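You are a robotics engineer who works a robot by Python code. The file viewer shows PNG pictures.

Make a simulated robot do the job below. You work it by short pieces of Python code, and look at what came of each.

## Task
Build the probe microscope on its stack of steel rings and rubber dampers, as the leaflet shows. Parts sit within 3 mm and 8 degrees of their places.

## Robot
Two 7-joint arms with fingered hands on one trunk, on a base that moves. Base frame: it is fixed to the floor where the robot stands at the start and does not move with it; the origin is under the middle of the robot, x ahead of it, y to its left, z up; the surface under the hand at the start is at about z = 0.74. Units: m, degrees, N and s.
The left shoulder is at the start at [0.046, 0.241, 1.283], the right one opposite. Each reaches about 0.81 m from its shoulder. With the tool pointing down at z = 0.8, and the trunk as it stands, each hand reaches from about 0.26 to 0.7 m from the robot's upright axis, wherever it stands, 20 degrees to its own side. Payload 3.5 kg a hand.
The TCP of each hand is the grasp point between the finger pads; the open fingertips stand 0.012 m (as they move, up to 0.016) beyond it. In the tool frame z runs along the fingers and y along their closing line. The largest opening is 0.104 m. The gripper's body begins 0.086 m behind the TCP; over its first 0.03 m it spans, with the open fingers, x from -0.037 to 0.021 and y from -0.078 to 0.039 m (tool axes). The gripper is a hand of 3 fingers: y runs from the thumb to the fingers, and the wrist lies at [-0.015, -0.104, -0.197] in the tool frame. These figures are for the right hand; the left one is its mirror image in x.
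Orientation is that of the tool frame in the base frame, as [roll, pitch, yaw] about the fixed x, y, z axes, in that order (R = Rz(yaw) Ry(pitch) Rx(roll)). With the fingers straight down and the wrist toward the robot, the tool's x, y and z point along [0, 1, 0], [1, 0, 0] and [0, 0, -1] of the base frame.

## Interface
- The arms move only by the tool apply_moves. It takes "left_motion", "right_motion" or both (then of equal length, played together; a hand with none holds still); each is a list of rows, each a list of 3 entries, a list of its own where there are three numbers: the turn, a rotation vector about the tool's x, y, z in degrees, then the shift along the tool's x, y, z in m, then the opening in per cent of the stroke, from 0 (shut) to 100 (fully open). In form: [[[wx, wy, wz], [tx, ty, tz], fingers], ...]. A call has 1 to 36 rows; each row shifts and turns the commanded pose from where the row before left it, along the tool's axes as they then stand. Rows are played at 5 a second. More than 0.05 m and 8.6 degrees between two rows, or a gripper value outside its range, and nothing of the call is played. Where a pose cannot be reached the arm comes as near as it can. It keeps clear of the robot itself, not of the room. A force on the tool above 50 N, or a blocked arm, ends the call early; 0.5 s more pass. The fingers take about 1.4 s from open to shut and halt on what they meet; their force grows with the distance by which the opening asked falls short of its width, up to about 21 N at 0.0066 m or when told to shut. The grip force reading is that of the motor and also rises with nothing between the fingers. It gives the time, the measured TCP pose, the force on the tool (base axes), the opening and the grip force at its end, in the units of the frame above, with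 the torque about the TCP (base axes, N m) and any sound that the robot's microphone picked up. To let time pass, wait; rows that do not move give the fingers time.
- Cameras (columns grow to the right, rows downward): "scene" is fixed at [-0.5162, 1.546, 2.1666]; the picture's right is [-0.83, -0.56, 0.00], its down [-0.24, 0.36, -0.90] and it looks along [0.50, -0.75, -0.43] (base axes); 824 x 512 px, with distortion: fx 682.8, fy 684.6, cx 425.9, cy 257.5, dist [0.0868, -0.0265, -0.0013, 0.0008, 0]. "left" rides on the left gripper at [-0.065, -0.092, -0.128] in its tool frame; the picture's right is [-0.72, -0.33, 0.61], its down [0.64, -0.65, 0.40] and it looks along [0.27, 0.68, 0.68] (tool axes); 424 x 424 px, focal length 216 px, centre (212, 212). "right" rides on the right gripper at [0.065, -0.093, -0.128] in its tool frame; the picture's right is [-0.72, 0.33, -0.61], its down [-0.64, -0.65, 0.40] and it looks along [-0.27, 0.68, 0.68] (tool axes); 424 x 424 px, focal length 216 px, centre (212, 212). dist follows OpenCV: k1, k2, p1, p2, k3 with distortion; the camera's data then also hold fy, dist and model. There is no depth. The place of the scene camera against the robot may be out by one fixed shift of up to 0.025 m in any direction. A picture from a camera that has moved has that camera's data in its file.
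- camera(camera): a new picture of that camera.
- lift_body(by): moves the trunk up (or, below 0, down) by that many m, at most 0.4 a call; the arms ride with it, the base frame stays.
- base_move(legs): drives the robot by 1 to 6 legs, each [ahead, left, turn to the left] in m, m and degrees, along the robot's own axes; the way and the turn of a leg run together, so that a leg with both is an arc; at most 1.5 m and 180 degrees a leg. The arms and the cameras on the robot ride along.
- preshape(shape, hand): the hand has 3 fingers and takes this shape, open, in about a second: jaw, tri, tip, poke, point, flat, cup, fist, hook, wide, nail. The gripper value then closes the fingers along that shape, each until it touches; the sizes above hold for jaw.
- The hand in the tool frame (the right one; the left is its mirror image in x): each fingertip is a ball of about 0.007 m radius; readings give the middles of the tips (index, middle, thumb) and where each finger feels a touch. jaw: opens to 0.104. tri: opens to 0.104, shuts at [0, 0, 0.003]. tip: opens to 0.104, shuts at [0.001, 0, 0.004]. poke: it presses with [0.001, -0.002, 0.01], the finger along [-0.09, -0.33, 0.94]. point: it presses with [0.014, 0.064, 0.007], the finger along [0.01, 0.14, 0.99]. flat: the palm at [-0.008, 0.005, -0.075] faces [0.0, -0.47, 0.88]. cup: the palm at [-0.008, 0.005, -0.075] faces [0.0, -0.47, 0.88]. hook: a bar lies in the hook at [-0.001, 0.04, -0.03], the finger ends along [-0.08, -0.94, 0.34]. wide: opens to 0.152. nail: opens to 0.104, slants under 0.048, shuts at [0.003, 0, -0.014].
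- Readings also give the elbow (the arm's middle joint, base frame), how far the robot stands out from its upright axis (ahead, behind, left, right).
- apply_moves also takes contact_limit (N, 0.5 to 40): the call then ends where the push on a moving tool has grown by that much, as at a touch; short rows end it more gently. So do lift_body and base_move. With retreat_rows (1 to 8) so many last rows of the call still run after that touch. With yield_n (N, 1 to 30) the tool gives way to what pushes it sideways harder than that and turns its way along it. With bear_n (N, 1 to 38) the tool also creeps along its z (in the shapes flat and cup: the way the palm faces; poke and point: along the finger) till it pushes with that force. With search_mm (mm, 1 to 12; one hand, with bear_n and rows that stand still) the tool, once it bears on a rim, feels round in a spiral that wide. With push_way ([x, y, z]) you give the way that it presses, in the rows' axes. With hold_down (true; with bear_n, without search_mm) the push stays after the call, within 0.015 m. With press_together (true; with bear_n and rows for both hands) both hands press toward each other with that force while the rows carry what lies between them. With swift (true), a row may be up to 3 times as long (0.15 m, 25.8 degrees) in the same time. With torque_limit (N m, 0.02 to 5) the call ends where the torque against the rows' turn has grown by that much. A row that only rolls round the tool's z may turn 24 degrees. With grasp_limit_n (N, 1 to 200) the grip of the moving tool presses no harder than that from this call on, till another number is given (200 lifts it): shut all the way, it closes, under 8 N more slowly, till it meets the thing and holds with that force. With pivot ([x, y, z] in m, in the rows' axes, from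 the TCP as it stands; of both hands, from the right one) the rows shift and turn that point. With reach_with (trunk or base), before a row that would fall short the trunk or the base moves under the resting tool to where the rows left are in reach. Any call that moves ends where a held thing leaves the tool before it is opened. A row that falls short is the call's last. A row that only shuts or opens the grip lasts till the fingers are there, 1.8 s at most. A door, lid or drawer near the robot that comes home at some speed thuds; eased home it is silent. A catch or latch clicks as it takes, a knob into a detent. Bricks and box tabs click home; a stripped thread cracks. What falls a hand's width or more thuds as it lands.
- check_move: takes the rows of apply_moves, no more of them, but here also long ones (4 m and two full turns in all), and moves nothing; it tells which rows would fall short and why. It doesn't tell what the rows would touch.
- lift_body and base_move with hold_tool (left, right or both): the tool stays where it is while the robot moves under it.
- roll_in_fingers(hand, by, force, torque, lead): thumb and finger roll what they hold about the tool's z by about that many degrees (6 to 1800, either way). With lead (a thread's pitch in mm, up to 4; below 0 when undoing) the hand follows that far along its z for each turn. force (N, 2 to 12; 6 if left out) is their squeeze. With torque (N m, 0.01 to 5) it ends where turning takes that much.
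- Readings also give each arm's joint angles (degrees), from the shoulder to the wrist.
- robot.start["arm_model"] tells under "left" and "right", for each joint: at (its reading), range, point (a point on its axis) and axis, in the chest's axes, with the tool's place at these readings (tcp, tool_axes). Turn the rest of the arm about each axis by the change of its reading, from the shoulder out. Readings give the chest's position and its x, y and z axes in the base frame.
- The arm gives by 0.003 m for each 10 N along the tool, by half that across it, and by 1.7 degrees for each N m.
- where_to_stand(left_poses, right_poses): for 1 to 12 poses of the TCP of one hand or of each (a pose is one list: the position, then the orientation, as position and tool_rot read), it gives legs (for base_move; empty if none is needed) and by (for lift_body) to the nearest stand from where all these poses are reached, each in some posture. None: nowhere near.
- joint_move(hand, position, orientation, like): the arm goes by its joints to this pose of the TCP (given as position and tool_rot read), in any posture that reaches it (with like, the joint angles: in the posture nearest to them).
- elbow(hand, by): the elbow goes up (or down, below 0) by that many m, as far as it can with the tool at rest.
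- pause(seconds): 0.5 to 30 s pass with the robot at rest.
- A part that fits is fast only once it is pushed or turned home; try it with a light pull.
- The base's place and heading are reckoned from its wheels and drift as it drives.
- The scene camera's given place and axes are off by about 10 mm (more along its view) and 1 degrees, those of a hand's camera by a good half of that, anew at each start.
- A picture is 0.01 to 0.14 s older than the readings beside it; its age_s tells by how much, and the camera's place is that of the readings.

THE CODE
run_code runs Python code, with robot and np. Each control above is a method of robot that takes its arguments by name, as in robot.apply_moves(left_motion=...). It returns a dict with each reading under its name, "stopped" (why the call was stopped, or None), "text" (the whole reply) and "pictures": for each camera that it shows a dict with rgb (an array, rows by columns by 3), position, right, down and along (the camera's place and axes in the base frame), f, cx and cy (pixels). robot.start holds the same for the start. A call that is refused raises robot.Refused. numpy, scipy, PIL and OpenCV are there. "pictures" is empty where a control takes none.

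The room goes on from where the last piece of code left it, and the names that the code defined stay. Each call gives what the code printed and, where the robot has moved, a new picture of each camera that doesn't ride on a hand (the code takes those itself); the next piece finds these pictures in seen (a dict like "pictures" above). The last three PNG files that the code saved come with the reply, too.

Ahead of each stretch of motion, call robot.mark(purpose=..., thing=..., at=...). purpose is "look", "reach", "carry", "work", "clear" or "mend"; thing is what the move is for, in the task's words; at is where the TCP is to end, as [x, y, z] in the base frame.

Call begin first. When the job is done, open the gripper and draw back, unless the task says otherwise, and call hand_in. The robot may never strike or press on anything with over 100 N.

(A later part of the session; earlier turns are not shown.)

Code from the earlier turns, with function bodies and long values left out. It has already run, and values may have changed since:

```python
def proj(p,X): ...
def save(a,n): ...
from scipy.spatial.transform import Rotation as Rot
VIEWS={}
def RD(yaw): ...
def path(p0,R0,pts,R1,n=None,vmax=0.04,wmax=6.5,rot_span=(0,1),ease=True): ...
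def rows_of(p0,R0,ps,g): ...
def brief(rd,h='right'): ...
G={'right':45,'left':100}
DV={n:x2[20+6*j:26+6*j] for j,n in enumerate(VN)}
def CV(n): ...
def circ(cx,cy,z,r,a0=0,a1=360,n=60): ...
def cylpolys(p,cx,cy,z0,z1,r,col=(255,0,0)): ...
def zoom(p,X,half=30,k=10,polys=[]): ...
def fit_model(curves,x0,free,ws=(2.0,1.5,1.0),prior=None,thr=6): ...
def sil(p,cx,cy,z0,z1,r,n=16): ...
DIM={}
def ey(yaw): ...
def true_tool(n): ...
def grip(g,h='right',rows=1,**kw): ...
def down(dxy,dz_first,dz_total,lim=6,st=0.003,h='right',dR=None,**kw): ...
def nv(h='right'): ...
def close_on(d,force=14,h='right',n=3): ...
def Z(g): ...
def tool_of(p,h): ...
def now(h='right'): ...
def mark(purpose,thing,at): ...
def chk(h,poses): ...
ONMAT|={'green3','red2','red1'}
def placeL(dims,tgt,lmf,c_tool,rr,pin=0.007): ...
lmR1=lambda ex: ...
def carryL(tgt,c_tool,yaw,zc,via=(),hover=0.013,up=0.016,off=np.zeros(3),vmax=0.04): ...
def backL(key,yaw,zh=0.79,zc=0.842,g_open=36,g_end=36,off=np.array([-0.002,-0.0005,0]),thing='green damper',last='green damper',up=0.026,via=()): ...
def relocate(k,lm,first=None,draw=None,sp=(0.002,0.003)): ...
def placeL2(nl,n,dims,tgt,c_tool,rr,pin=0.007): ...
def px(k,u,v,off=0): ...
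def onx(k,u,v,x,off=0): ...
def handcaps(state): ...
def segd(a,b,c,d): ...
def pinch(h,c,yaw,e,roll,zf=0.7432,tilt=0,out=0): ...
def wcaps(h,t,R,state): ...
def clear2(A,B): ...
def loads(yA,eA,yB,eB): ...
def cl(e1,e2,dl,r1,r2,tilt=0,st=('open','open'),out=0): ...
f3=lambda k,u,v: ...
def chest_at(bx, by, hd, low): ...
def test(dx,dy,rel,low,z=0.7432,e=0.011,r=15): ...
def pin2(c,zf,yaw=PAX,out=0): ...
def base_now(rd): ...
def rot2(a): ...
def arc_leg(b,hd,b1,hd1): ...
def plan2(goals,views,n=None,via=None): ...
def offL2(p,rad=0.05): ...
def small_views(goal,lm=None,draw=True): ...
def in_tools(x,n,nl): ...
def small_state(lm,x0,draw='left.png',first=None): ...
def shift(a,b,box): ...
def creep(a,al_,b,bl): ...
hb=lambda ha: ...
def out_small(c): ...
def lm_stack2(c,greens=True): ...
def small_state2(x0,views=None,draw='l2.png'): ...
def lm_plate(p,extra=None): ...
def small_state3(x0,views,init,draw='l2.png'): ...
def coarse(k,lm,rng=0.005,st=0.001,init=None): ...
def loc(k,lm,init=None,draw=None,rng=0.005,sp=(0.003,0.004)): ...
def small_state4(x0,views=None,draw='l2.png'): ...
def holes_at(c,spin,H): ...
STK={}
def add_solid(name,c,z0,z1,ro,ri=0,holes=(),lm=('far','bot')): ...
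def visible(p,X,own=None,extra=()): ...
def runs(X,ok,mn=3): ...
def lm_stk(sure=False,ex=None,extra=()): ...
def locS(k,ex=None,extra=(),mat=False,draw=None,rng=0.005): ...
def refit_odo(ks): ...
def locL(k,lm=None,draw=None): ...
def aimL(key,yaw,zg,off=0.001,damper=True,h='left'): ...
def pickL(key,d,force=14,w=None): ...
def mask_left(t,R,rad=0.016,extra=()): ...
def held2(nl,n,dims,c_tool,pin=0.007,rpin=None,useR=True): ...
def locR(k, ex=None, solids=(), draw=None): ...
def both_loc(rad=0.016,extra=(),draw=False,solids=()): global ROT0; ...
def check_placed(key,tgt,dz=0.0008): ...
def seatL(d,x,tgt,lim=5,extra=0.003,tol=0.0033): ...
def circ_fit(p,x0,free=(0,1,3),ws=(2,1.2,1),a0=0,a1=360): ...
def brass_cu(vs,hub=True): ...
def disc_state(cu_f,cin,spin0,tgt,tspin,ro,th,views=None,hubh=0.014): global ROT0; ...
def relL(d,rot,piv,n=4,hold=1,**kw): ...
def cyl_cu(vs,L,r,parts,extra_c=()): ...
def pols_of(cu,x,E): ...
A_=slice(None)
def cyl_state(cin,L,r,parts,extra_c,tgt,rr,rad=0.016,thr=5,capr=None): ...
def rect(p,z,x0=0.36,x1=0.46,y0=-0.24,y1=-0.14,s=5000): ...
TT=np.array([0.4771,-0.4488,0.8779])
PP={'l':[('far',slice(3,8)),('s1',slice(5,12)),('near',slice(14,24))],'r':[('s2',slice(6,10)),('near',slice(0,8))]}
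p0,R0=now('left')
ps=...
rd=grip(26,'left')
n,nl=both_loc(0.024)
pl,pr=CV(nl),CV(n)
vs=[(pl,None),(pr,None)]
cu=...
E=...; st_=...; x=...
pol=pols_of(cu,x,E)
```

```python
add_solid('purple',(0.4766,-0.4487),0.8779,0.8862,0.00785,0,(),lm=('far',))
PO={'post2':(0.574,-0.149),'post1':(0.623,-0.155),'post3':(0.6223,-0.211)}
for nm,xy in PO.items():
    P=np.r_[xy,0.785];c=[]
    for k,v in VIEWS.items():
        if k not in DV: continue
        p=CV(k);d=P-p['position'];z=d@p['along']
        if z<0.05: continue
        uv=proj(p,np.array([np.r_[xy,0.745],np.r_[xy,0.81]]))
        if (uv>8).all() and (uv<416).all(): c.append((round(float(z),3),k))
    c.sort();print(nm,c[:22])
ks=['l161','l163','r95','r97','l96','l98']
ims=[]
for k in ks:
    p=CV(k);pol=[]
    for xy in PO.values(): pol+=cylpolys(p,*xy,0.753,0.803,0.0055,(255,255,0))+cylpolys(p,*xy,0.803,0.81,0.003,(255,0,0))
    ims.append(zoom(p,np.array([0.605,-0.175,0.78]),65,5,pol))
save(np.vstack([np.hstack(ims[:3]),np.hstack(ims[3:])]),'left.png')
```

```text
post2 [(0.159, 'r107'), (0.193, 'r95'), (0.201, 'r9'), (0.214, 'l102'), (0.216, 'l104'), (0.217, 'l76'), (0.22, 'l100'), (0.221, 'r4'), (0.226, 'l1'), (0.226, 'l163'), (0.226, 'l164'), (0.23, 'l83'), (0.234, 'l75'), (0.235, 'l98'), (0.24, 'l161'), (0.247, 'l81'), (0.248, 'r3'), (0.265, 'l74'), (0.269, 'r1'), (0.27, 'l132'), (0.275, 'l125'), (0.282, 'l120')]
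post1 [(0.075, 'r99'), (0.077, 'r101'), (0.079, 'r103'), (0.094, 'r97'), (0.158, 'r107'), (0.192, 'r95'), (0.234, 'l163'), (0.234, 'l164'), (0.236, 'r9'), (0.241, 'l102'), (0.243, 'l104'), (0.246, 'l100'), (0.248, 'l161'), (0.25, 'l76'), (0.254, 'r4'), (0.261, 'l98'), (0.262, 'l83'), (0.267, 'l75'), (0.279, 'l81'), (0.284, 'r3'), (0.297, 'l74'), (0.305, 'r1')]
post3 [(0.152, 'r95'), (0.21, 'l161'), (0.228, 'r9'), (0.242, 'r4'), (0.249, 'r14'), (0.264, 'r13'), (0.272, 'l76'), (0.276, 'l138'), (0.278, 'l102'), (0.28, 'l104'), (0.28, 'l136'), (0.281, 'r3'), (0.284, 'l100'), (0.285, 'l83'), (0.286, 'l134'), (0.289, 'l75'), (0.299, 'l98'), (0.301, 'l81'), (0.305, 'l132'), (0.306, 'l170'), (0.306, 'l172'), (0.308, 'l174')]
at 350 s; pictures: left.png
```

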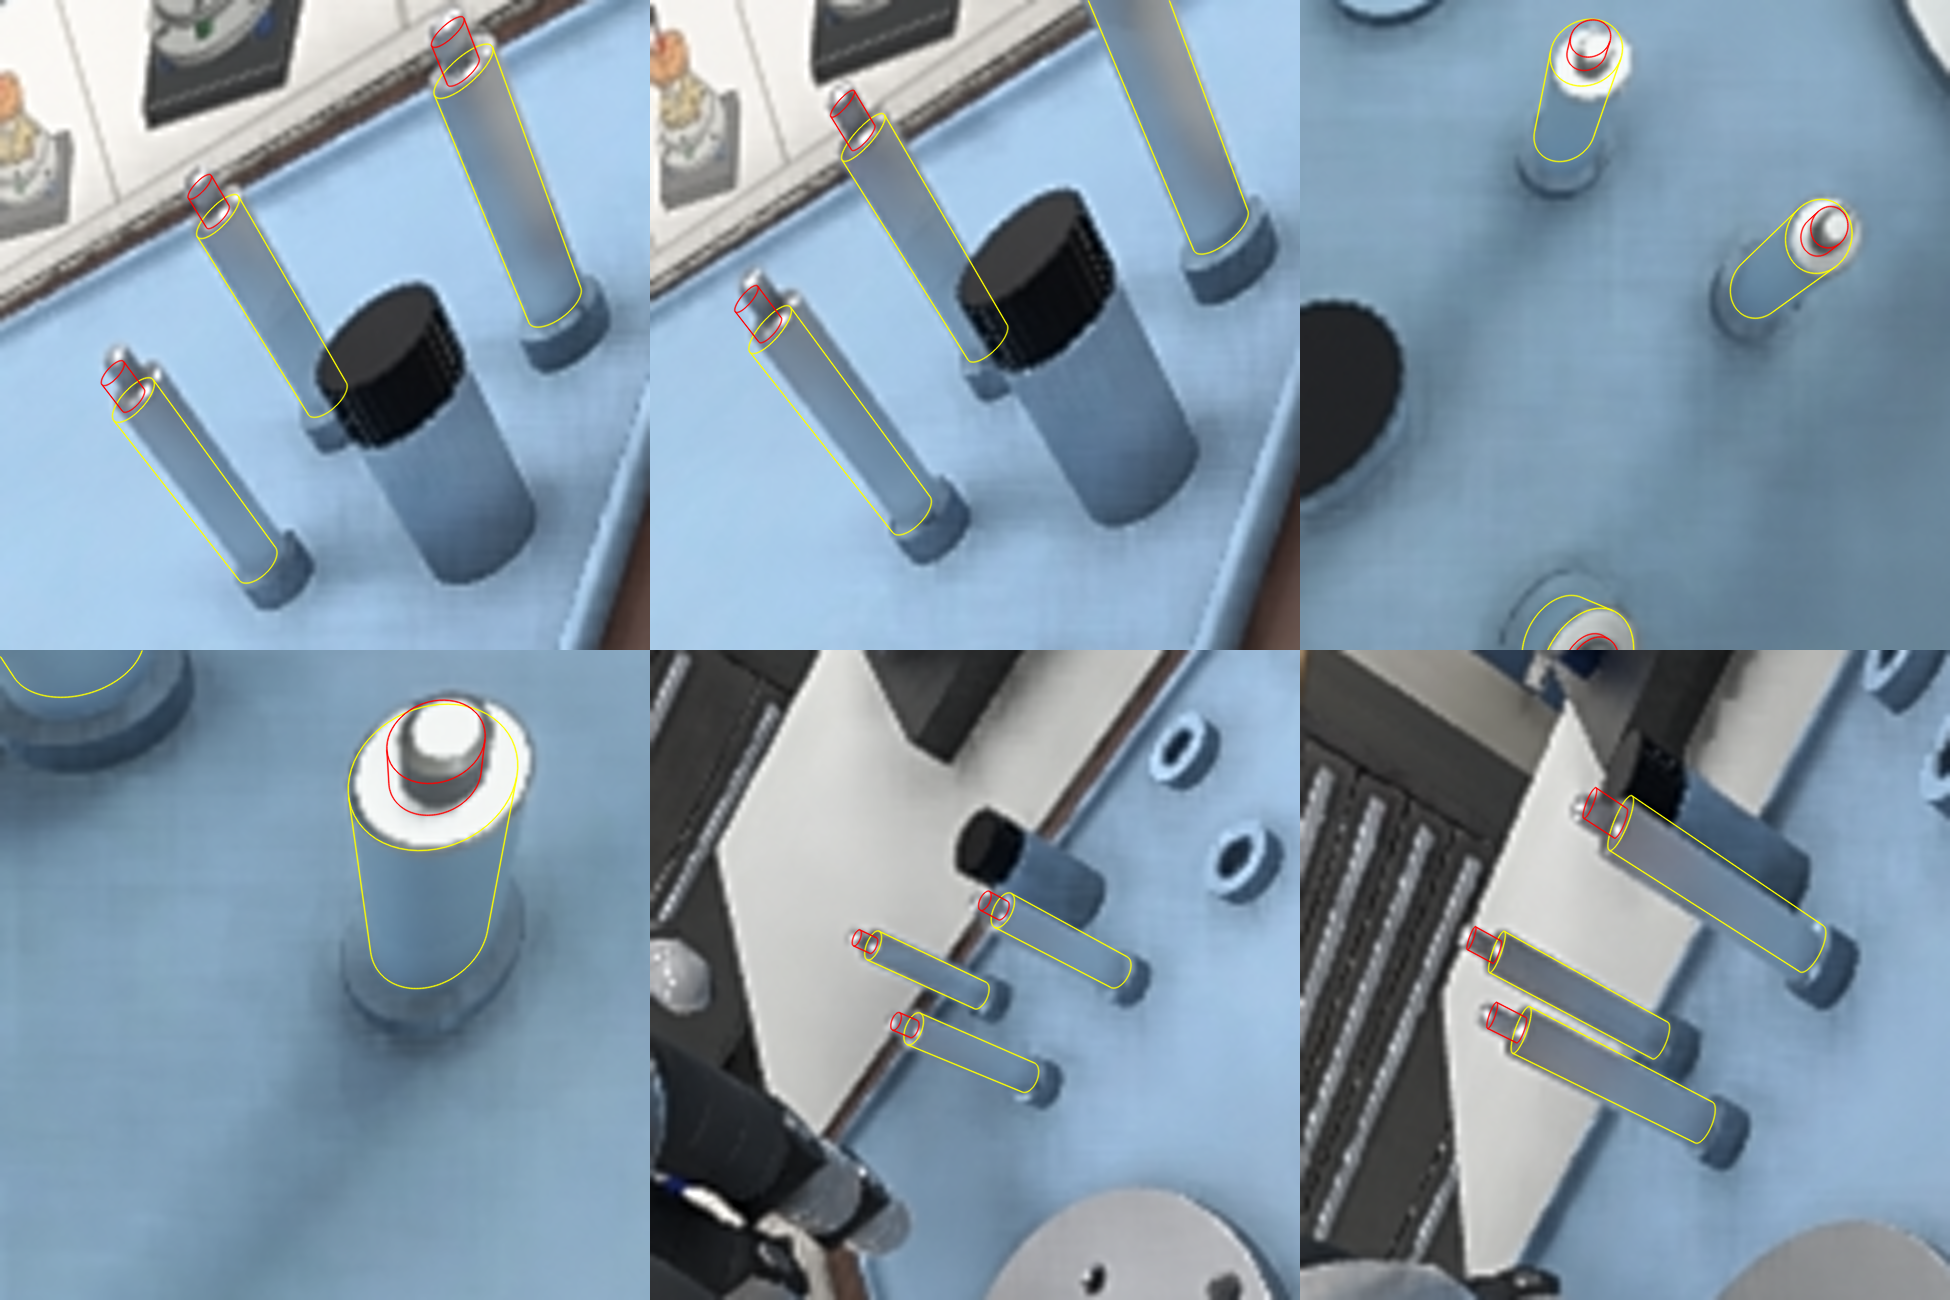

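```python
def post_cu(vs):
    # x: cx,cy,z0(holder top),z1 shoulder,r,z2 pin top,rp, holder r, holder bottom
    def cu(x):
        out=[]
        for p in vs:
            S_=sil(p,*x[:5],20);S2=sil(p,x[0],x[1],x[3],x[5]-0.0005,x[6],12);S3=sil(p,x[0],x[1],x[8],x[2],x[7],14)
            out+=[(p,p['rgb'],X,0,None) for X in (S_['s1'],S_['s2'],S_['near'],S_['far'][:5],S_['far'][-5:],S2['far'],S2['s1'],S2['s2'],S3['bot'],S3['near'])]
        return out
    return cu
use={'post2':['l161','l163','l98','l100','l102','r95','l76'],'post1':['r97','r99','l98','l100','l102','r95','l76'],'post3':['l161','l98','l100','r95','l138','l170','r117']}
PX={}
ims=[]
for nm,ks in use.items():
    x0=np.r_[PO[nm],0.7525,0.8035,0.006,0.811,0.0028,0.0078,0.7445]
    if nm=='post2': x0[:2]+=[0.001,-0.001]
    vs=[CV(k) for k in ks];cu=post_cu(vs)
    x,st_,E=fit_model(cu,x0,range(9),ws=(2,1.5,1),prior=np.array([.003]*9));PX[nm]=x;print(nm,np.round(x,4),st_)
    for p in vs[:4]: ims.append(zoom(p,np.r_[x[:2],0.78],40,6,cylpolys(p,*x[:5],(255,255,0))+cylpolys(p,x[0],x[1],x[3],x[5],x[6],(255,0,0))+cylpolys(p,x[0],x[1],x[8],x[2],x[7],(0,255,0))))
save(np.vstack([np.hstack(ims[i:i+4]) for i in (0,4,8)]),'left.png')
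```

```text
post2 [ 0.5759 -0.1504  0.7521  0.8041  0.0058  0.8108  0.0028  0.0085  0.7438] (633, 0.21)
post1 [ 0.6236 -0.1548  0.752   0.8039  0.0058  0.8115  0.0029  0.0085  0.7437] (577, 0.27)
post3 [ 0.6227 -0.2112  0.7518  0.8039  0.0058  0.8125  0.0029  0.0084  0.7435] (628, 0.26)
at 350 s; pictures: left.png
```

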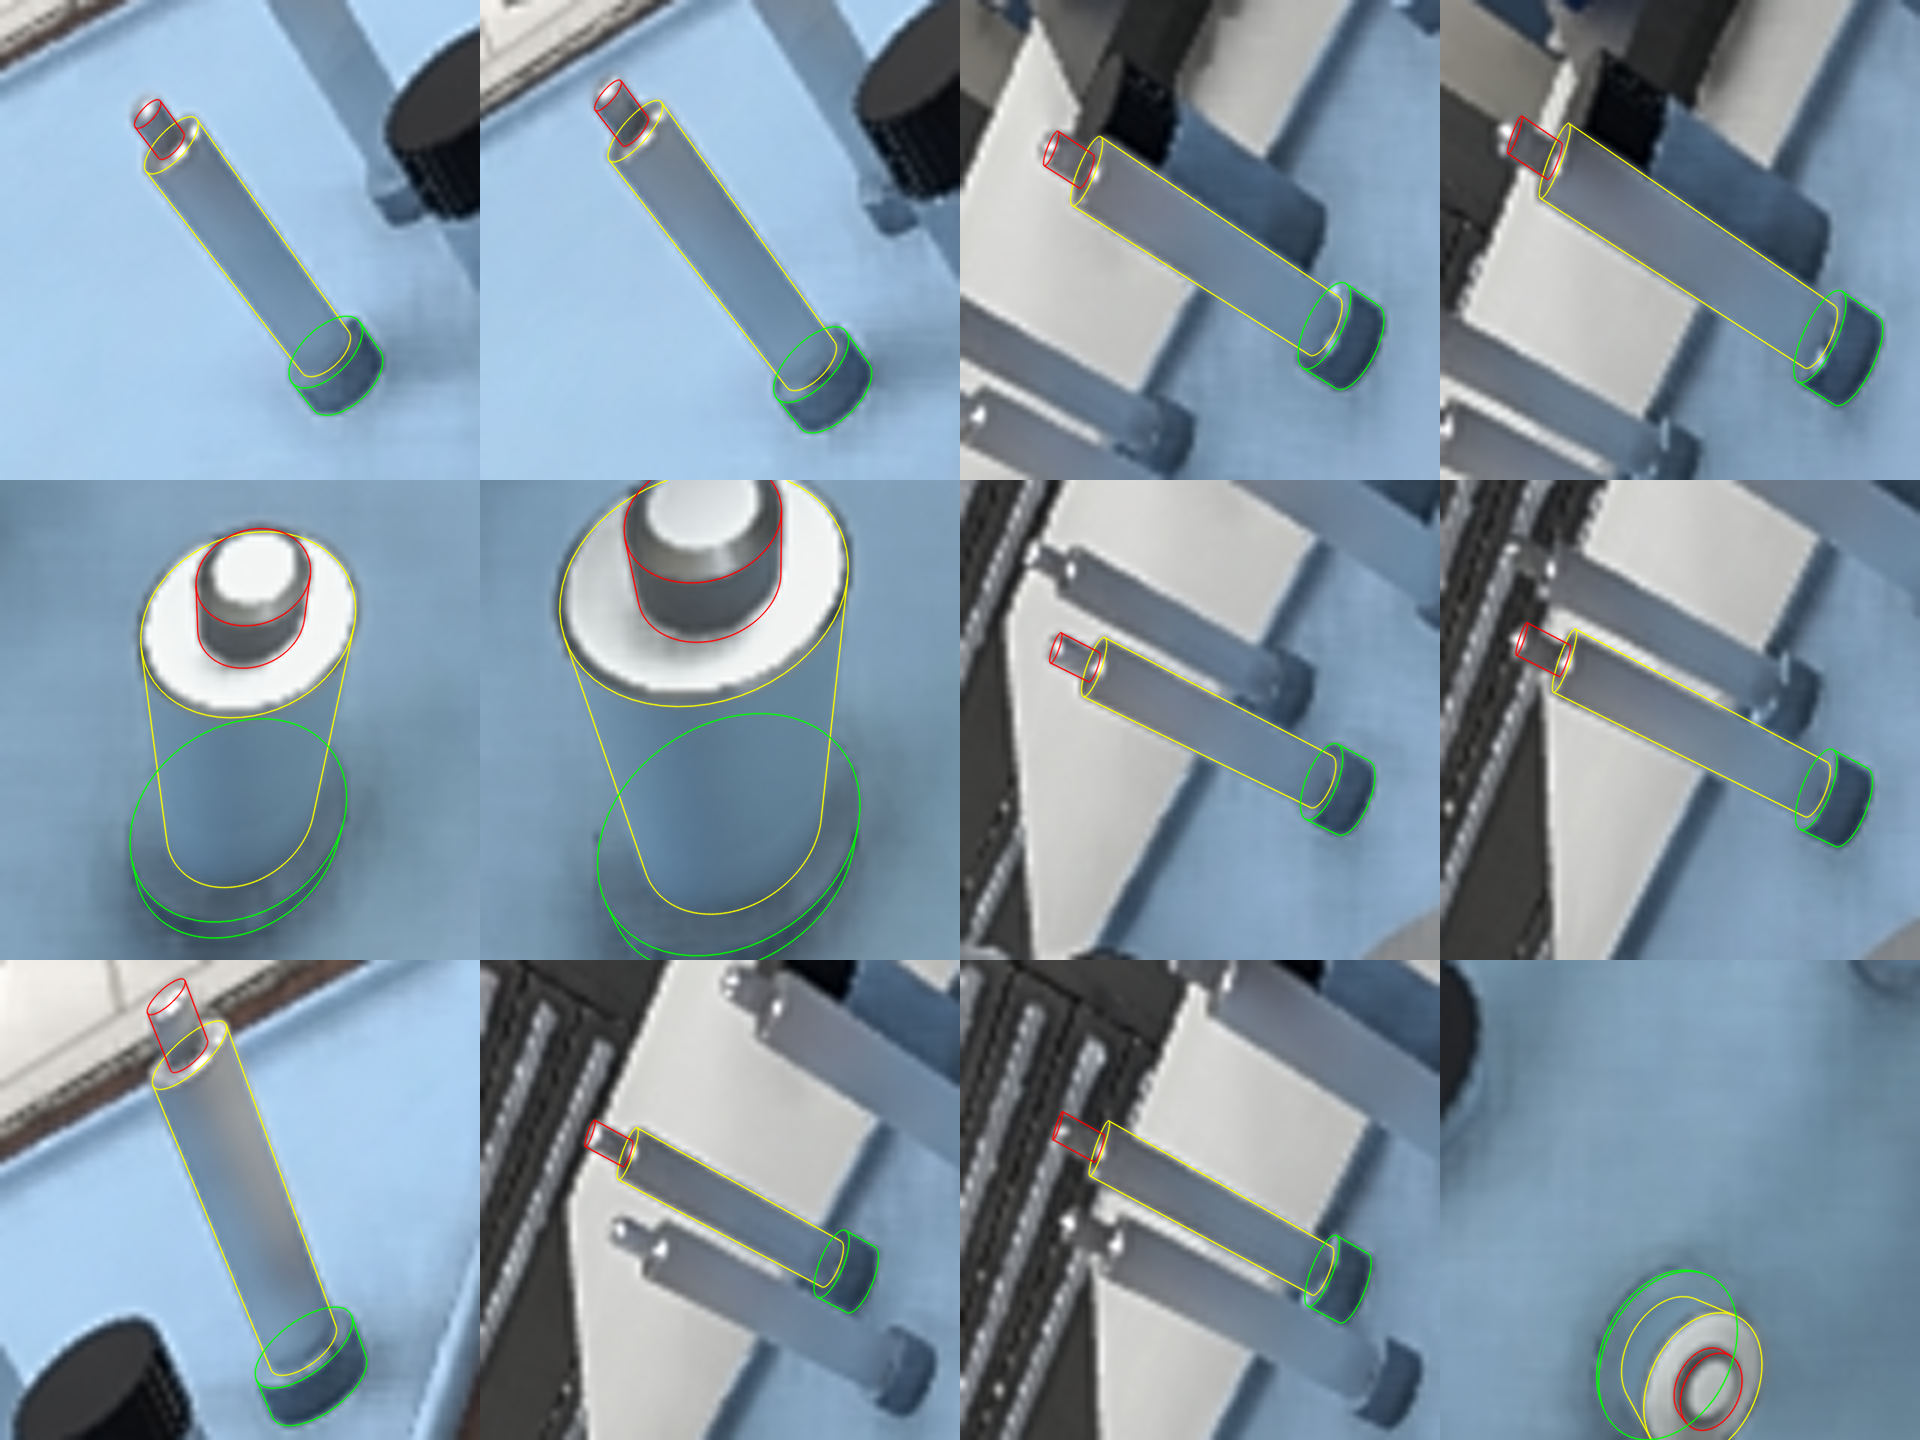

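```python
for nm,x in PX.items():
    DIM[nm]=np.r_[x[:2],0.752,0.804,0.00585,0.812,0.003];DIM['h'+nm]=np.r_[x[:2],0.7437,0.752,0.0085];ONMAT|={nm,'h'+nm}
HA,HB,HC=[np.r_[h[:2],0.8423] for h in STK['brass']['holes'][3:6]];print(HA,HB,HC)
chk('left',[((0.477,-0.448,0.915),-35),((0.6,-0.22,0.87),-45),((0.622,-0.156,0.83),-45),((0.622,-0.156,0.799),-45),((0.615,-0.17,0.89),-45),((0.53,-0.43,0.935),-45),((0.494,-0.485,0.91),-45),((0.494,-0.485,0.889),-45),((0.494,-0.485,0.93),-45),
 ((0.575,-0.152,0.83),-35),((0.575,-0.152,0.799),-35),((0.57,-0.17,0.89),-35),((0.5,-0.416,0.92),-35),((0.5,-0.416,0.889),-35),((0.5,-0.416,0.93),-35),
 ((0.622,-0.212,0.83),-45),((0.622,-0.212,0.799),-45),((0.45,-0.38,0.93),-55),((0.437,-0.445,0.91),-60),((0.437,-0.445,0.889),-60),((0.437,-0.445,0.93),-60)])
```

```text
[ 0.43724619 -0.44518332  0.8423    ] [ 0.49406798 -0.48482275  0.8423    ] [ 0.49998583 -0.41579392  0.8423    ]
left left hand would fall short: row 3, 4, 16, 17 (row 3: the arm is stretched; short by 0.015 m and 0.0 degrees; another posture of the arm reaches the last pose; with reach_with the robot looks for a place from which the rows are in reach)
left fingertips at the last pose, as now bent (base frame): [[0.443, -0.462, 0.927], [0.46, -0.454, 0.928], [0.43, -0.421, 0.928]]
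at 350 s; pictures: scene
```

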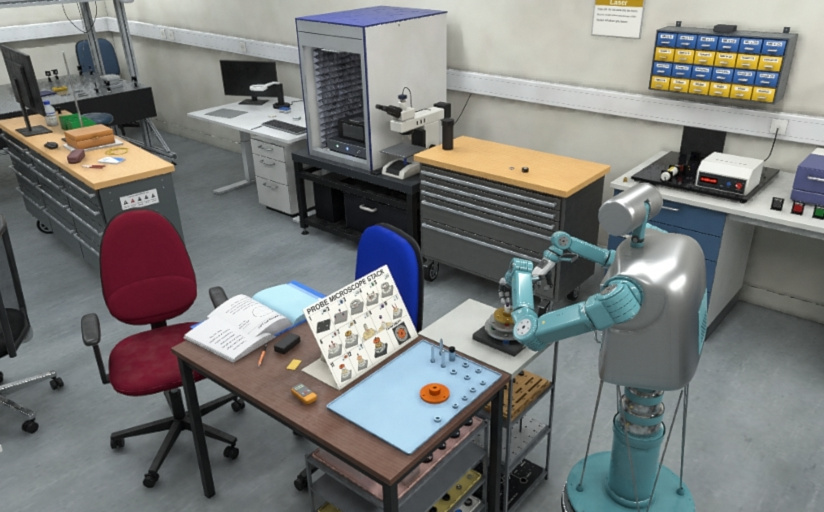

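```python
chk('left',[((0.477,-0.448,0.915),-35),((0.56,-0.22,0.87),-45),((0.574,-0.151,0.83),-48),((0.574,-0.151,0.799),-48),((0.57,-0.17,0.89),-48),((0.53,-0.43,0.935),-45),((0.494,-0.485,0.91),-45),((0.494,-0.485,0.889),-45),((0.494,-0.485,0.93),-45),
 ((0.622,-0.156,0.83),-10),((0.622,-0.156,0.799),-10),((0.61,-0.17,0.89),-10),((0.5,-0.416,0.92),-35),((0.5,-0.416,0.889),-35),((0.5,-0.416,0.93),-35),
 ((0.622,-0.212,0.83),-10),((0.622,-0.212,0.799),-10),((0.45,-0.38,0.93),-55),((0.437,-0.445,0.91),-60),((0.437,-0.445,0.889),-60),((0.437,-0.445,0.93),-60)])
for yw in (-30,-20,-10,0,10):
    chk('left',[((0.477,-0.448,0.915),-35),((0.632,-0.156,0.83),yw),((0.632,-0.156,0.795),yw),((0.632,-0.212,0.83),yw),((0.632,-0.212,0.795),yw)])
chk('left',[((0.477,-0.448,0.915),-35),((0.584,-0.151,0.83),-48),((0.584,-0.151,0.795),-48)])
```

```text
left every row is in reach
left fingertips at the last pose, as now bent (base frame): [[0.444, -0.462, 0.927], [0.46, -0.454, 0.928], [0.43, -0.421, 0.928]]
left left hand would fall short: row 3 (row 3: the arm is stretched; short by 0.012 m and 0.0 degrees; another posture of the arm reaches the last pose; with reach_with the robot looks for a place from which the rows are in reach)
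left fingertips at the last pose, as now bent (base frame): [[0.648, -0.223, 0.792], [0.658, -0.208, 0.793], [0.616, -0.195, 0.793]]
left every row is in reach
left fingertips at the last pose, as now bent (base frame): [[0.651, -0.221, 0.792], [0.658, -0.204, 0.793], [0.615, -0.198, 0.793]]
left every row is in reach
left fingertips at the last pose, as now bent (base frame): [[0.653, -0.218, 0.792], [0.657, -0.2, 0.793], [0.614, -0.202, 0.793]]
left every row is in reach
left fingertips at the last pose, as now bent (base frame): [[0.655, -0.214, 0.792], [0.656, -0.196, 0.793], [0.613, -0.205, 0.793]]
left every row is in reach
left fingertips at the last pose, as now bent (base frame): [[0.657, -0.21, 0.792], [0.654, -0.192, 0.793], [0.614, -0.209, 0.793]]
left every row is in reach
left fingertips at the last pose, as now bent (base frame): [[0.593, -0.166, 0.792], [0.607, -0.155, 0.793], [0.572, -0.129, 0.793]]
at 350 s; pictures: scene
```

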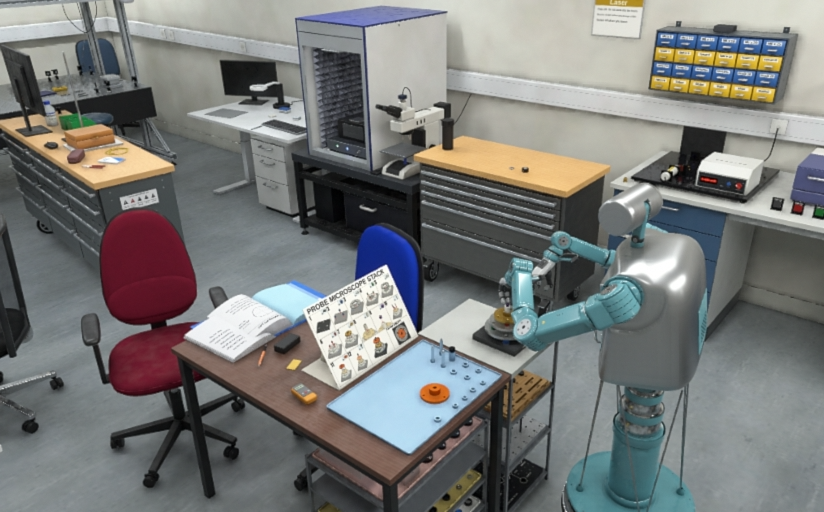

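```python
def goL(key,yaw,zh,zc,g_end,off,thing,up=0.02,via=(),zg=None):
    # fingers are already open: rise and travel to the hover
    p0,R0=now('left');end=np.r_[DIM[key][:2],zh]-0.0010*ey(yaw)+off
    u=np.r_[(end-p0)[:2],0];u/=np.linalg.norm(u)
    mark('reach',thing,np.r_[DIM[key][:2],zg or zh-0.023])
    R1=RD(yaw);first=[(p0+[0,0,0.005],R0),(p0+[0,0,up*0.6],R0),(p0+[0,0,up+0.002],R0)]
    pts=[np.r_[(p0+u*0.04)[:2],p0[2]+up+0.008]]+list(via)+[np.r_[(end-u*0.075)[:2],zc],np.r_[(end-u*0.018)[:2],zh+0.02],end]
    ps=first+path(first[-1][0],R0,pts,R1,vmax=0.04,rot_span=(0.1,0.85))+[(end,R1)]
    gs=[G['left'] if i<4 else g_end for i in range(len(ps))]
    rd=robot.apply_moves(left_motion=rows_of(p0,R0,ps,gs));G['left']=g_end;brief(rd,'left');print('  err mm',np.round((now('left')[0]-end)*1000,1));return rd
def aim_post(key,yaw,zg):
    nl=nv('left');locL(nl,draw='l2.png');p=CV(nl);t,R=true_tool(nl)
    x0=np.r_[DIM[key][:2],0.752,0.804,0.00585,0.8115,0.0029,0.0085,0.7437]
    x,st_,E=fit_model(post_cu([p]),x0,[0,1],ws=(2.5,1.5,1))
    tg=np.r_[x[:2],zg]-0.0005*ey(yaw)
    print(nl,key,np.round(x[:2],4),st_,'shift',np.round((x[:2]-x0[:2])*1000,1),'to go mm',np.round((tg-t)*1000,1),'rot',np.round(Rot.from_matrix(R@RD(yaw).T).as_rotvec(degrees=True),2),'true-rep',np.round((t-tool_of(VIEWS[nl],'left')[0])*1000,1))
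    save(zoom(p,np.r_[x[:2],0.79],60,8,cylpolys(p,*x[:5],(255,255,0))+cylpolys(p,x[0],x[1],x[3],x[5],x[6],(255,0,0))+cylpolys(p,x[0],x[1],x[8],x[2],x[7],(0,255,0))),'left.png')
    return tg-t
rd=goL('post2',-50,0.831,0.872,24,np.array([-0.002,-0.003,0]),'steel post',up=0.02,zg=0.799)
d=aim_post('post2',-50,0.799)
n=nv();locR(n);pr=CV(n)
save(zoom(pr,np.array([0.4771,-0.4486,0.875]),30,12,cylpolys(pr,0.4771,-0.4488,0.856,0.8779,0.01296)+cylpolys(pr,0.4771,-0.4488,0.8779,0.886,0.00785,(255,255,0))),'right.png')
```

```text
{'stopped': None, 'time_s': 353.0, 'position': [0.5752, -0.1468, 0.8319], 'tool_rot': [-179.7, 0.1, 40.3], 'force': [0.0, -0.3, 0.2], 'moment': [0.03, 0.01, -0.03], 'opening': 0.0251, 'finger_force': 0.0, 'shape': 'tri', 'fingertips': [[-0.0083, 0.0196, 0.0038], [0.0087, 0.0197, 0.0039], [-0.0003, -0.0211, 0.0032]], 'joint angles': [67.7, 21.8, -39.8, 46.9, 72.1, -68.7, -51.3], 'elbow': [0.242, -0.0611, 1.0334]}
  >> ["left joints allow a turn about the tool's z of: [10.0, -130.0]"]
  err mm [ 1.3  0.6 -0.6]
locate l177 n 272 med 0.29 [ 6.17 -1.82 -0.53] [-0.15 -0.65  0.67] sd [0.31 0.31 0.21]
l177 post2 [ 0.5763 -0.1502] (97, 0.2) shift [0.4 0.2] to go mm [ -0.9  -0.6 -31.4] rot [-0.54  0.55 -0.93] true-rep [2.3 2.8 0. ]
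at 353 s; pictures: scene, l2.png, left.png, right.png
```

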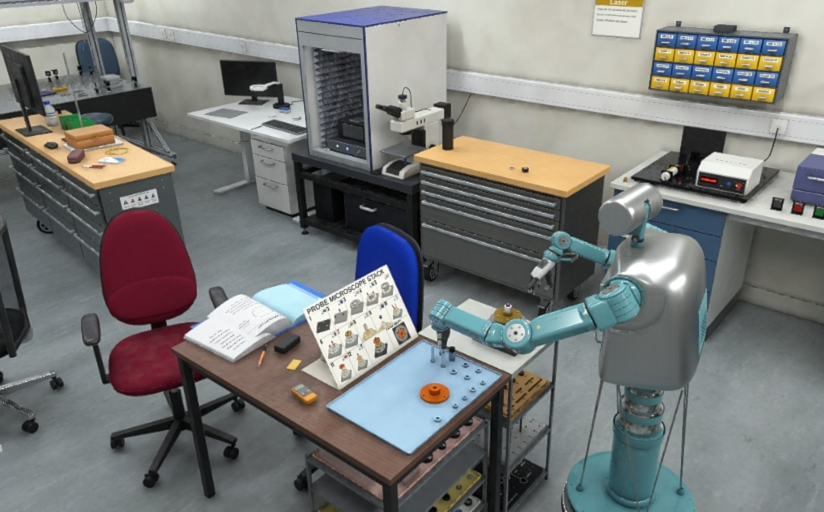

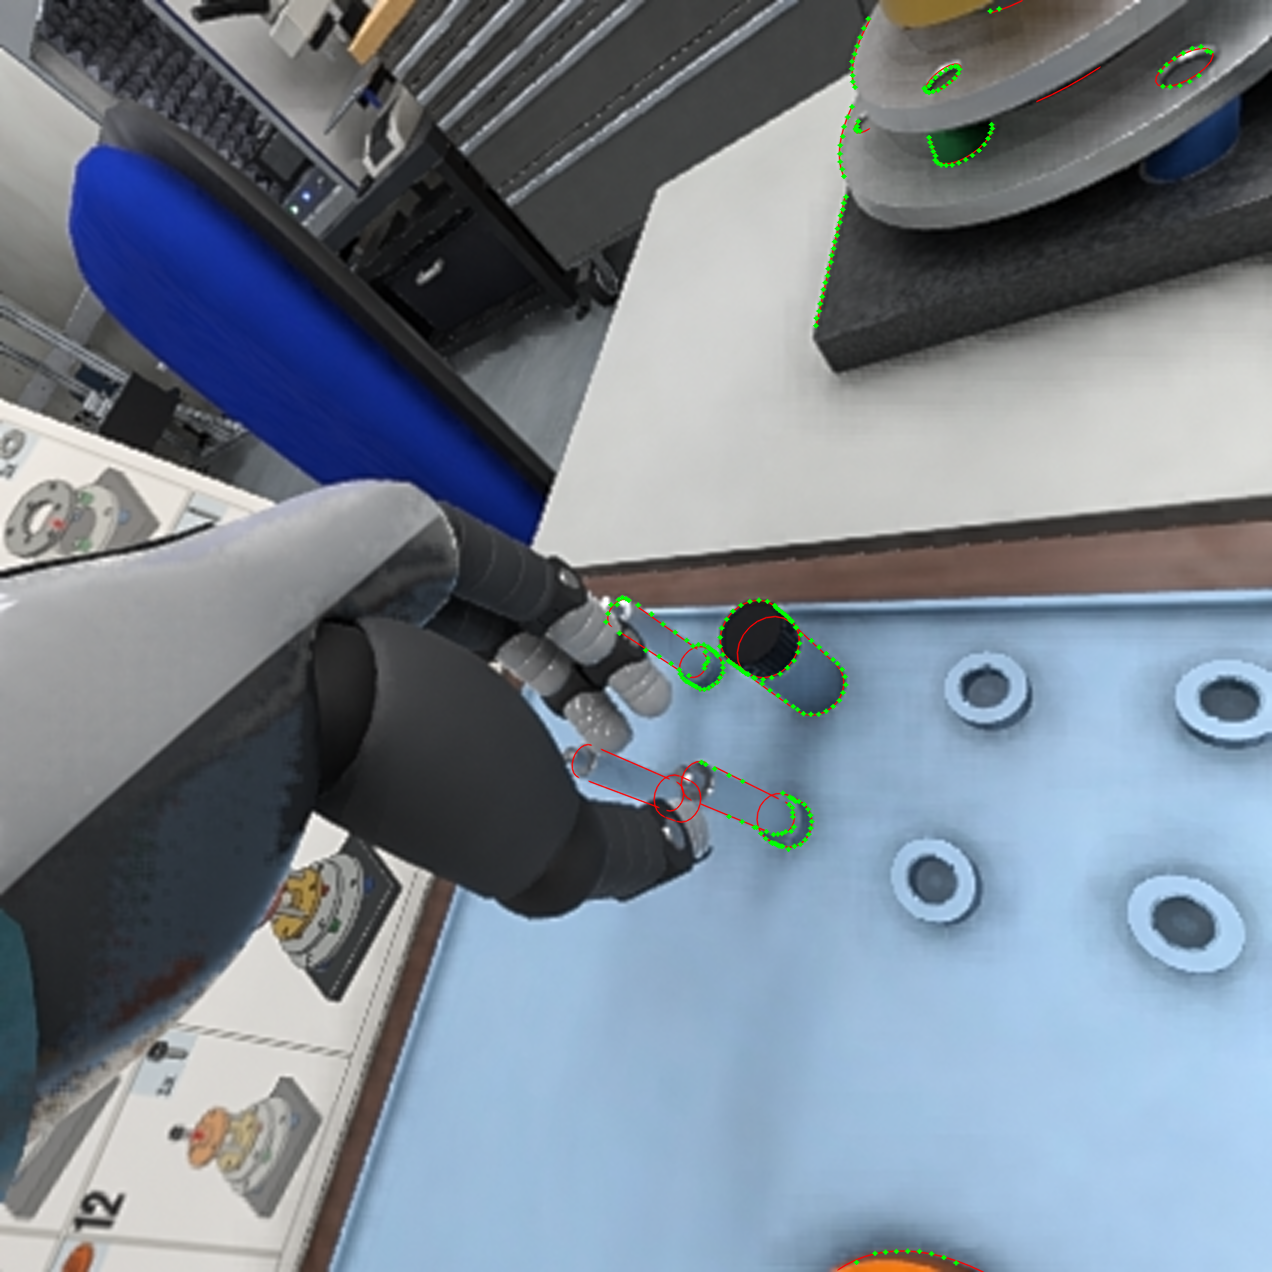

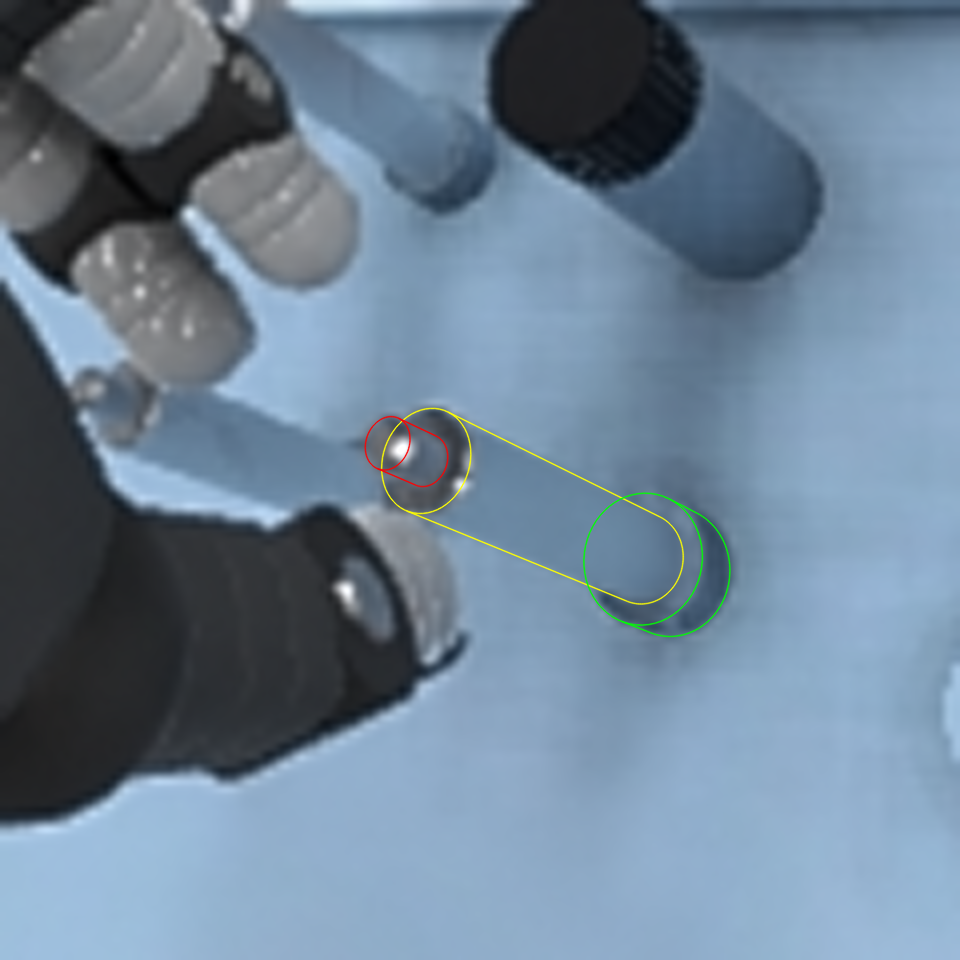

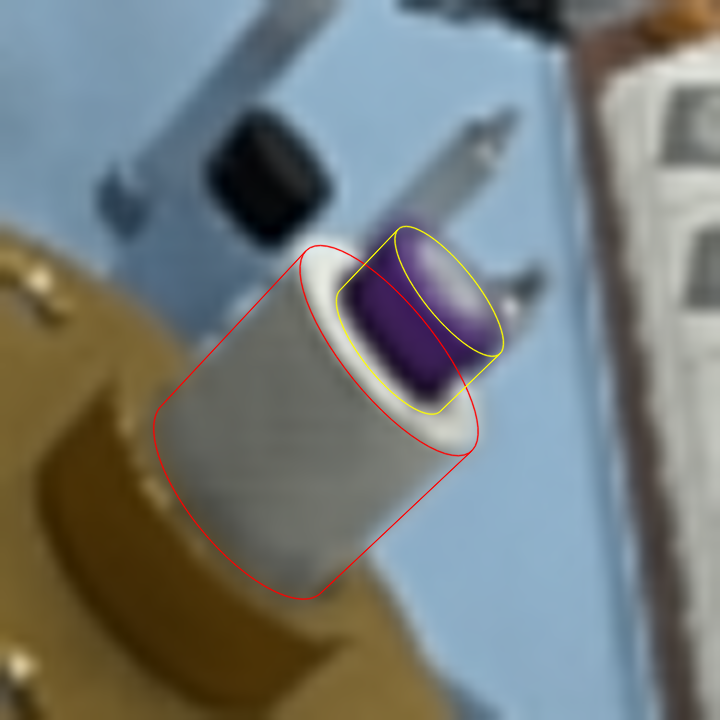

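```python
def post_held(vs,parts=None):
    # x: centre of lower shoulder, tilts
    def cu(x):
        Rr=Rot.from_rotvec([x[3],x[4],0]).as_matrix();c=x[:3];out=[]
        for p,mf,pr_ in vs:
            q={'position':Rr.T@(p['position']-c)}
            B_=sil(q,0,0,0,0.052,0.00588,40);T_=sil(q,0,0,0.052,0.0593,0.0029,12);L_=sil(q,0,0,-PINL+0.0006,0,0.0028,12)
            S_={'b'+k:v for k,v in B_.items()};S_.update({'t'+k:v for k,v in T_.items()});S_.update({'p'+k:v for k,v in L_.items()})
            out+=[(p,p['rgb'],S_[k][sl]@Rr.T+c,0,mf) for k,sl in pr_]
        return out
    return cu
PINL=0.008
def pick_post(key,d,force=10):
    rd=close_on(d,force,h='left',n=4)
    if rd['left_finger_force']<0.7*force: rd=grip(0,'left')
    ONMAT.discard(key);nl=nv('left');locL(nl);p=CV(nl);t,R=true_tool(nl)
    c=R.T@(np.r_[DIM[key][:3]]-t);print(nl,'shoulder in tool',np.round(c,4),'axis in tool',np.round(R.T@[0,0,1],3),'t',np.round(t,4))
    x=DIM[key]
    save(zoom(p,np.r_[x[:2],0.785],45,10,cylpolys(p,*x[:5],(255,255,0))+cylpolys(p,x[0],x[1],x[3],x[5],x[6],(255,0,0))),'left.png')
    return rd,c,nl
rd,cS,nl=pick_post('post2',d)
```

```text
{'stopped': None, 'time_s': 355.5, 'position': [0.5738, -0.1448, 0.8002], 'tool_rot': [-179.7, 0.0, 40.3], 'force': [-0.3, 0.2, -0.1], 'mean force': [-0.05, 0.08, 0.08], 'moment': [0.0, 0.0, 0.03], 'opening': 0.0039, 'finger_force': 7.0, 'shape': 'tri', 'fingertips': [[-0.0088, 0.007, 0.0041], [0.0079, 0.0073, 0.0046], [0.0004, -0.0122, 0.0037]], 'touch': [[-0.0042, 0.0036, 0.0032], [0.0053, 0.0044, 0.0047], [0.0005, -0.0066, 0.0034]], 'joint angles': [66.1, 20.1, -39.5, 42.5, 72.2, -65.5, -55.3], 'elbow': [0.2386, -0.07, 1.0259]}
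  >> ["left joints allow a turn about the tool's z of: [10.0, -130.0]"]
  moved mm [ -1.8  -1.1 -30.4]
locate l179 n 195 med 0.25 [ 6.25 -1.82 -0.17] [-0.02 -0.55  0.6 ] sd [0.34 0.31 0.4 ]
l179 shoulder in tool [0.0007 0.0012 0.0475] axis in tool [-0.011 -0.003 -1.   ] t [ 0.5752 -0.1497  0.7995]
at 356 s; pictures: scene, left.png
```

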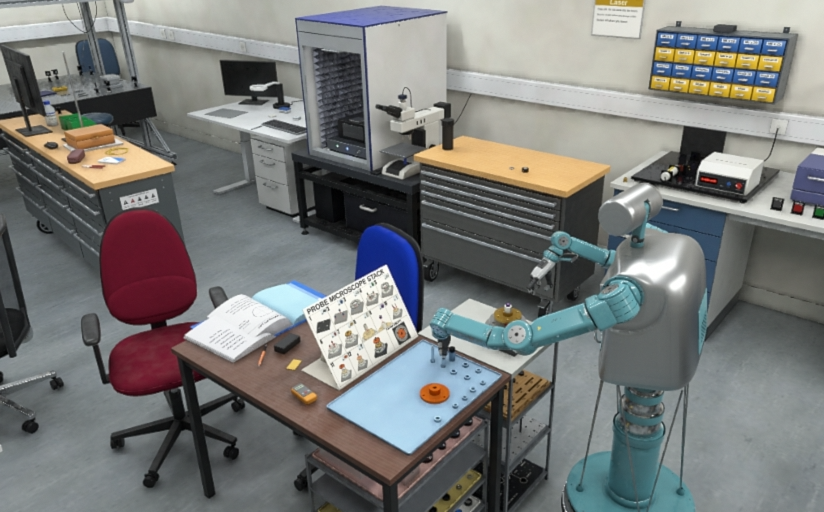

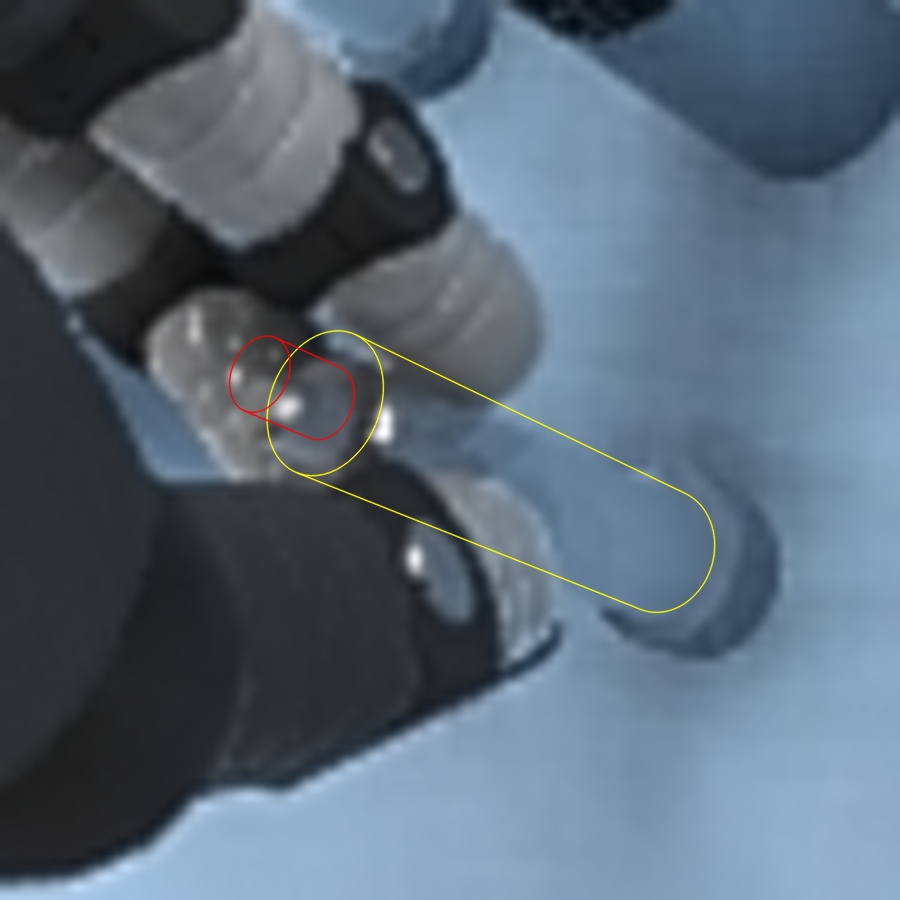

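```python
def carry2(end,yaw,mid,ups=(0.004,0.011,0.022),vmax=0.04,span=(0.1,0.9),R1=None):
    p0,R0=now('left');R1=RD(yaw) if R1 is None else R1
    first=[(p0+[0,0,z],R0) for z in ups]
    ps=first+path(first[-1][0],R0,[np.array(q,float) for q in mid]+[end],R1,vmax=vmax,rot_span=span)+[(end,R1)]
    rd=robot.apply_moves(left_motion=rows_of(p0,R0,ps,G['left']));brief(rd,'left');print('  err mm',np.round((now('left')[0]-end)*1000,1));return rd
PL=[('bs1',slice(0,11)),('bbot',slice(12,40)),('tfar',slice(0,12)),('bnear',slice(22,34)),('pbot',slice(2,10))]
PR=[('bs1',slice(0,13)),('bs2',slice(7,20)),('bbot',slice(0,8)),('bbot',slice(32,40)),('pbot',A_),('ps1',slice(0,3)),('ps2',slice(3,6))]
def post_state(cin,H,pl_=None,pr_=None,x0=None,views=None,pri=(.0015,.0015,.0005,.04,.04)):
    n,nl=views or both_loc(0.016,extra=[([cin[0],cin[1],-0.012],[cin[0],cin[1],cin[2]+PINL],0.0085)],draw=True)
    pl,pr=CV(nl),CV(n);t,R=true_tool(nl);pl_=pl_ or PL;pr_=PR if pr_ is None else pr_
    for vs in ([(pl,None,pl_)],[(pl,None,pl_),(pr,None,pr_)]):
        cu=post_held(vs);x,st_,E=fit_model(cu,np.r_[t+R@np.array(cin),0,0] if x0 is None else x0,range(5),ws=(3,2,1.2,1),thr=5,prior=np.array(pri))
        ax=Rot.from_rotvec([x[3],x[4],0]).apply([0,0,1]);tip=x[:3]-PINL*ax;gp=x[:3]+ax*(cin[2]-0.004)
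        print(len(vs),np.round(x[:3],4),st_,'in tool',np.round(R.T@(x[:3]-t),4),'at grip',np.round(R.T@(gp-t),4),'tilt',np.round(np.degrees(x[3:]),1),'tip to go mm',np.round((H-tip)*1000,1))
    pol=pols_of(cu,x,E)
    save(np.vstack([np.hstack([zoom(pl,x[:3]+[0,0,0.02],40,11,pol['l']+[(proj(pl,circ(*H,0.0038)),(255,255,0))]),zoom(pr,x[:3]+[0,0,0.015],40,11,pol['r']+[(proj(pr,circ(*H,0.0038)),(255,255,0))])]),
                    np.hstack([zoom(pl,tip,20,22),zoom(pr,tip,20,22)])]),'left.png')
    return x,tip,n,nl
cS=np.array([0.0005,0.0012,0.0475])
mark('carry','steel post',np.r_[HB[:2],0.890])
p0,_=now('left');end=HB+[0,0,0.016]-RD(-45)@cS+[-0.001,-0.001,0]
rd=carry2(end,-45,[p0+[-0.003,-0.012,0.08],p0+[-0.01,-0.06,0.118],(0.535,-0.42,0.925),(0.512,-0.472,0.92)])
x,tip,n,nl=post_state(cS,HB)
```

```text
{'stopped': None, 'time_s': 359.5, 'position': [0.4958, -0.48, 0.9061], 'tool_rot': [179.7, 0.1, 45.5], 'force': [0.3, 1.4, -0.8], 'moment': [0.03, 0.04, -0.01], 'opening': 0.0028, 'finger_force': 7.4, 'shape': 'tri', 'fingertips': [[-0.0088, 0.007, 0.0041], [0.0098, 0.0079, 0.005], [0.0006, -0.0104, 0.0031]], 'touch': [[-0.0048, 0.0057, 0.003], [0.0063, 0.0049, 0.005], [0.0002, -0.0045, 0.0031]], 'joint angles': [67.7, -1.1, -58.0, 79.5, 42.9, -74.4, 11.4], 'elbow': [0.2676, -0.1851, 1.0218]}
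  >> ["left joints allow a turn about the tool's z of: [60.0, -80.0]"]
  err mm [ 0.1  0.4 -1.7]
locate l181 n 448 med 0.25 [ 1.02 -0.5  -2.57] [ 0.01 -0.2   0.24] sd [0.23 0.21 0.16]
left true-rep [-0.1  0.3  2.3]
1 [ 0.4922 -0.4849  0.8588] (58, 0.16) in tool [0.0003 0.0003 0.0476] at grip [0.0019 0.0014 0.0042] tilt [-0.8  2.6] tip to go mm [ 2.2  0.2 -8.5]
2 [ 0.4915 -0.4848  0.8603] (120, 0.14) in tool [-0.0001 -0.0004  0.0461] at grip [0.0012 0.0005 0.0026] tilt [-0.9  2.1] tip to go mm [  2.9   0.1 -10. ]
at 359 s; pictures: scene, l2.png, left.png
```

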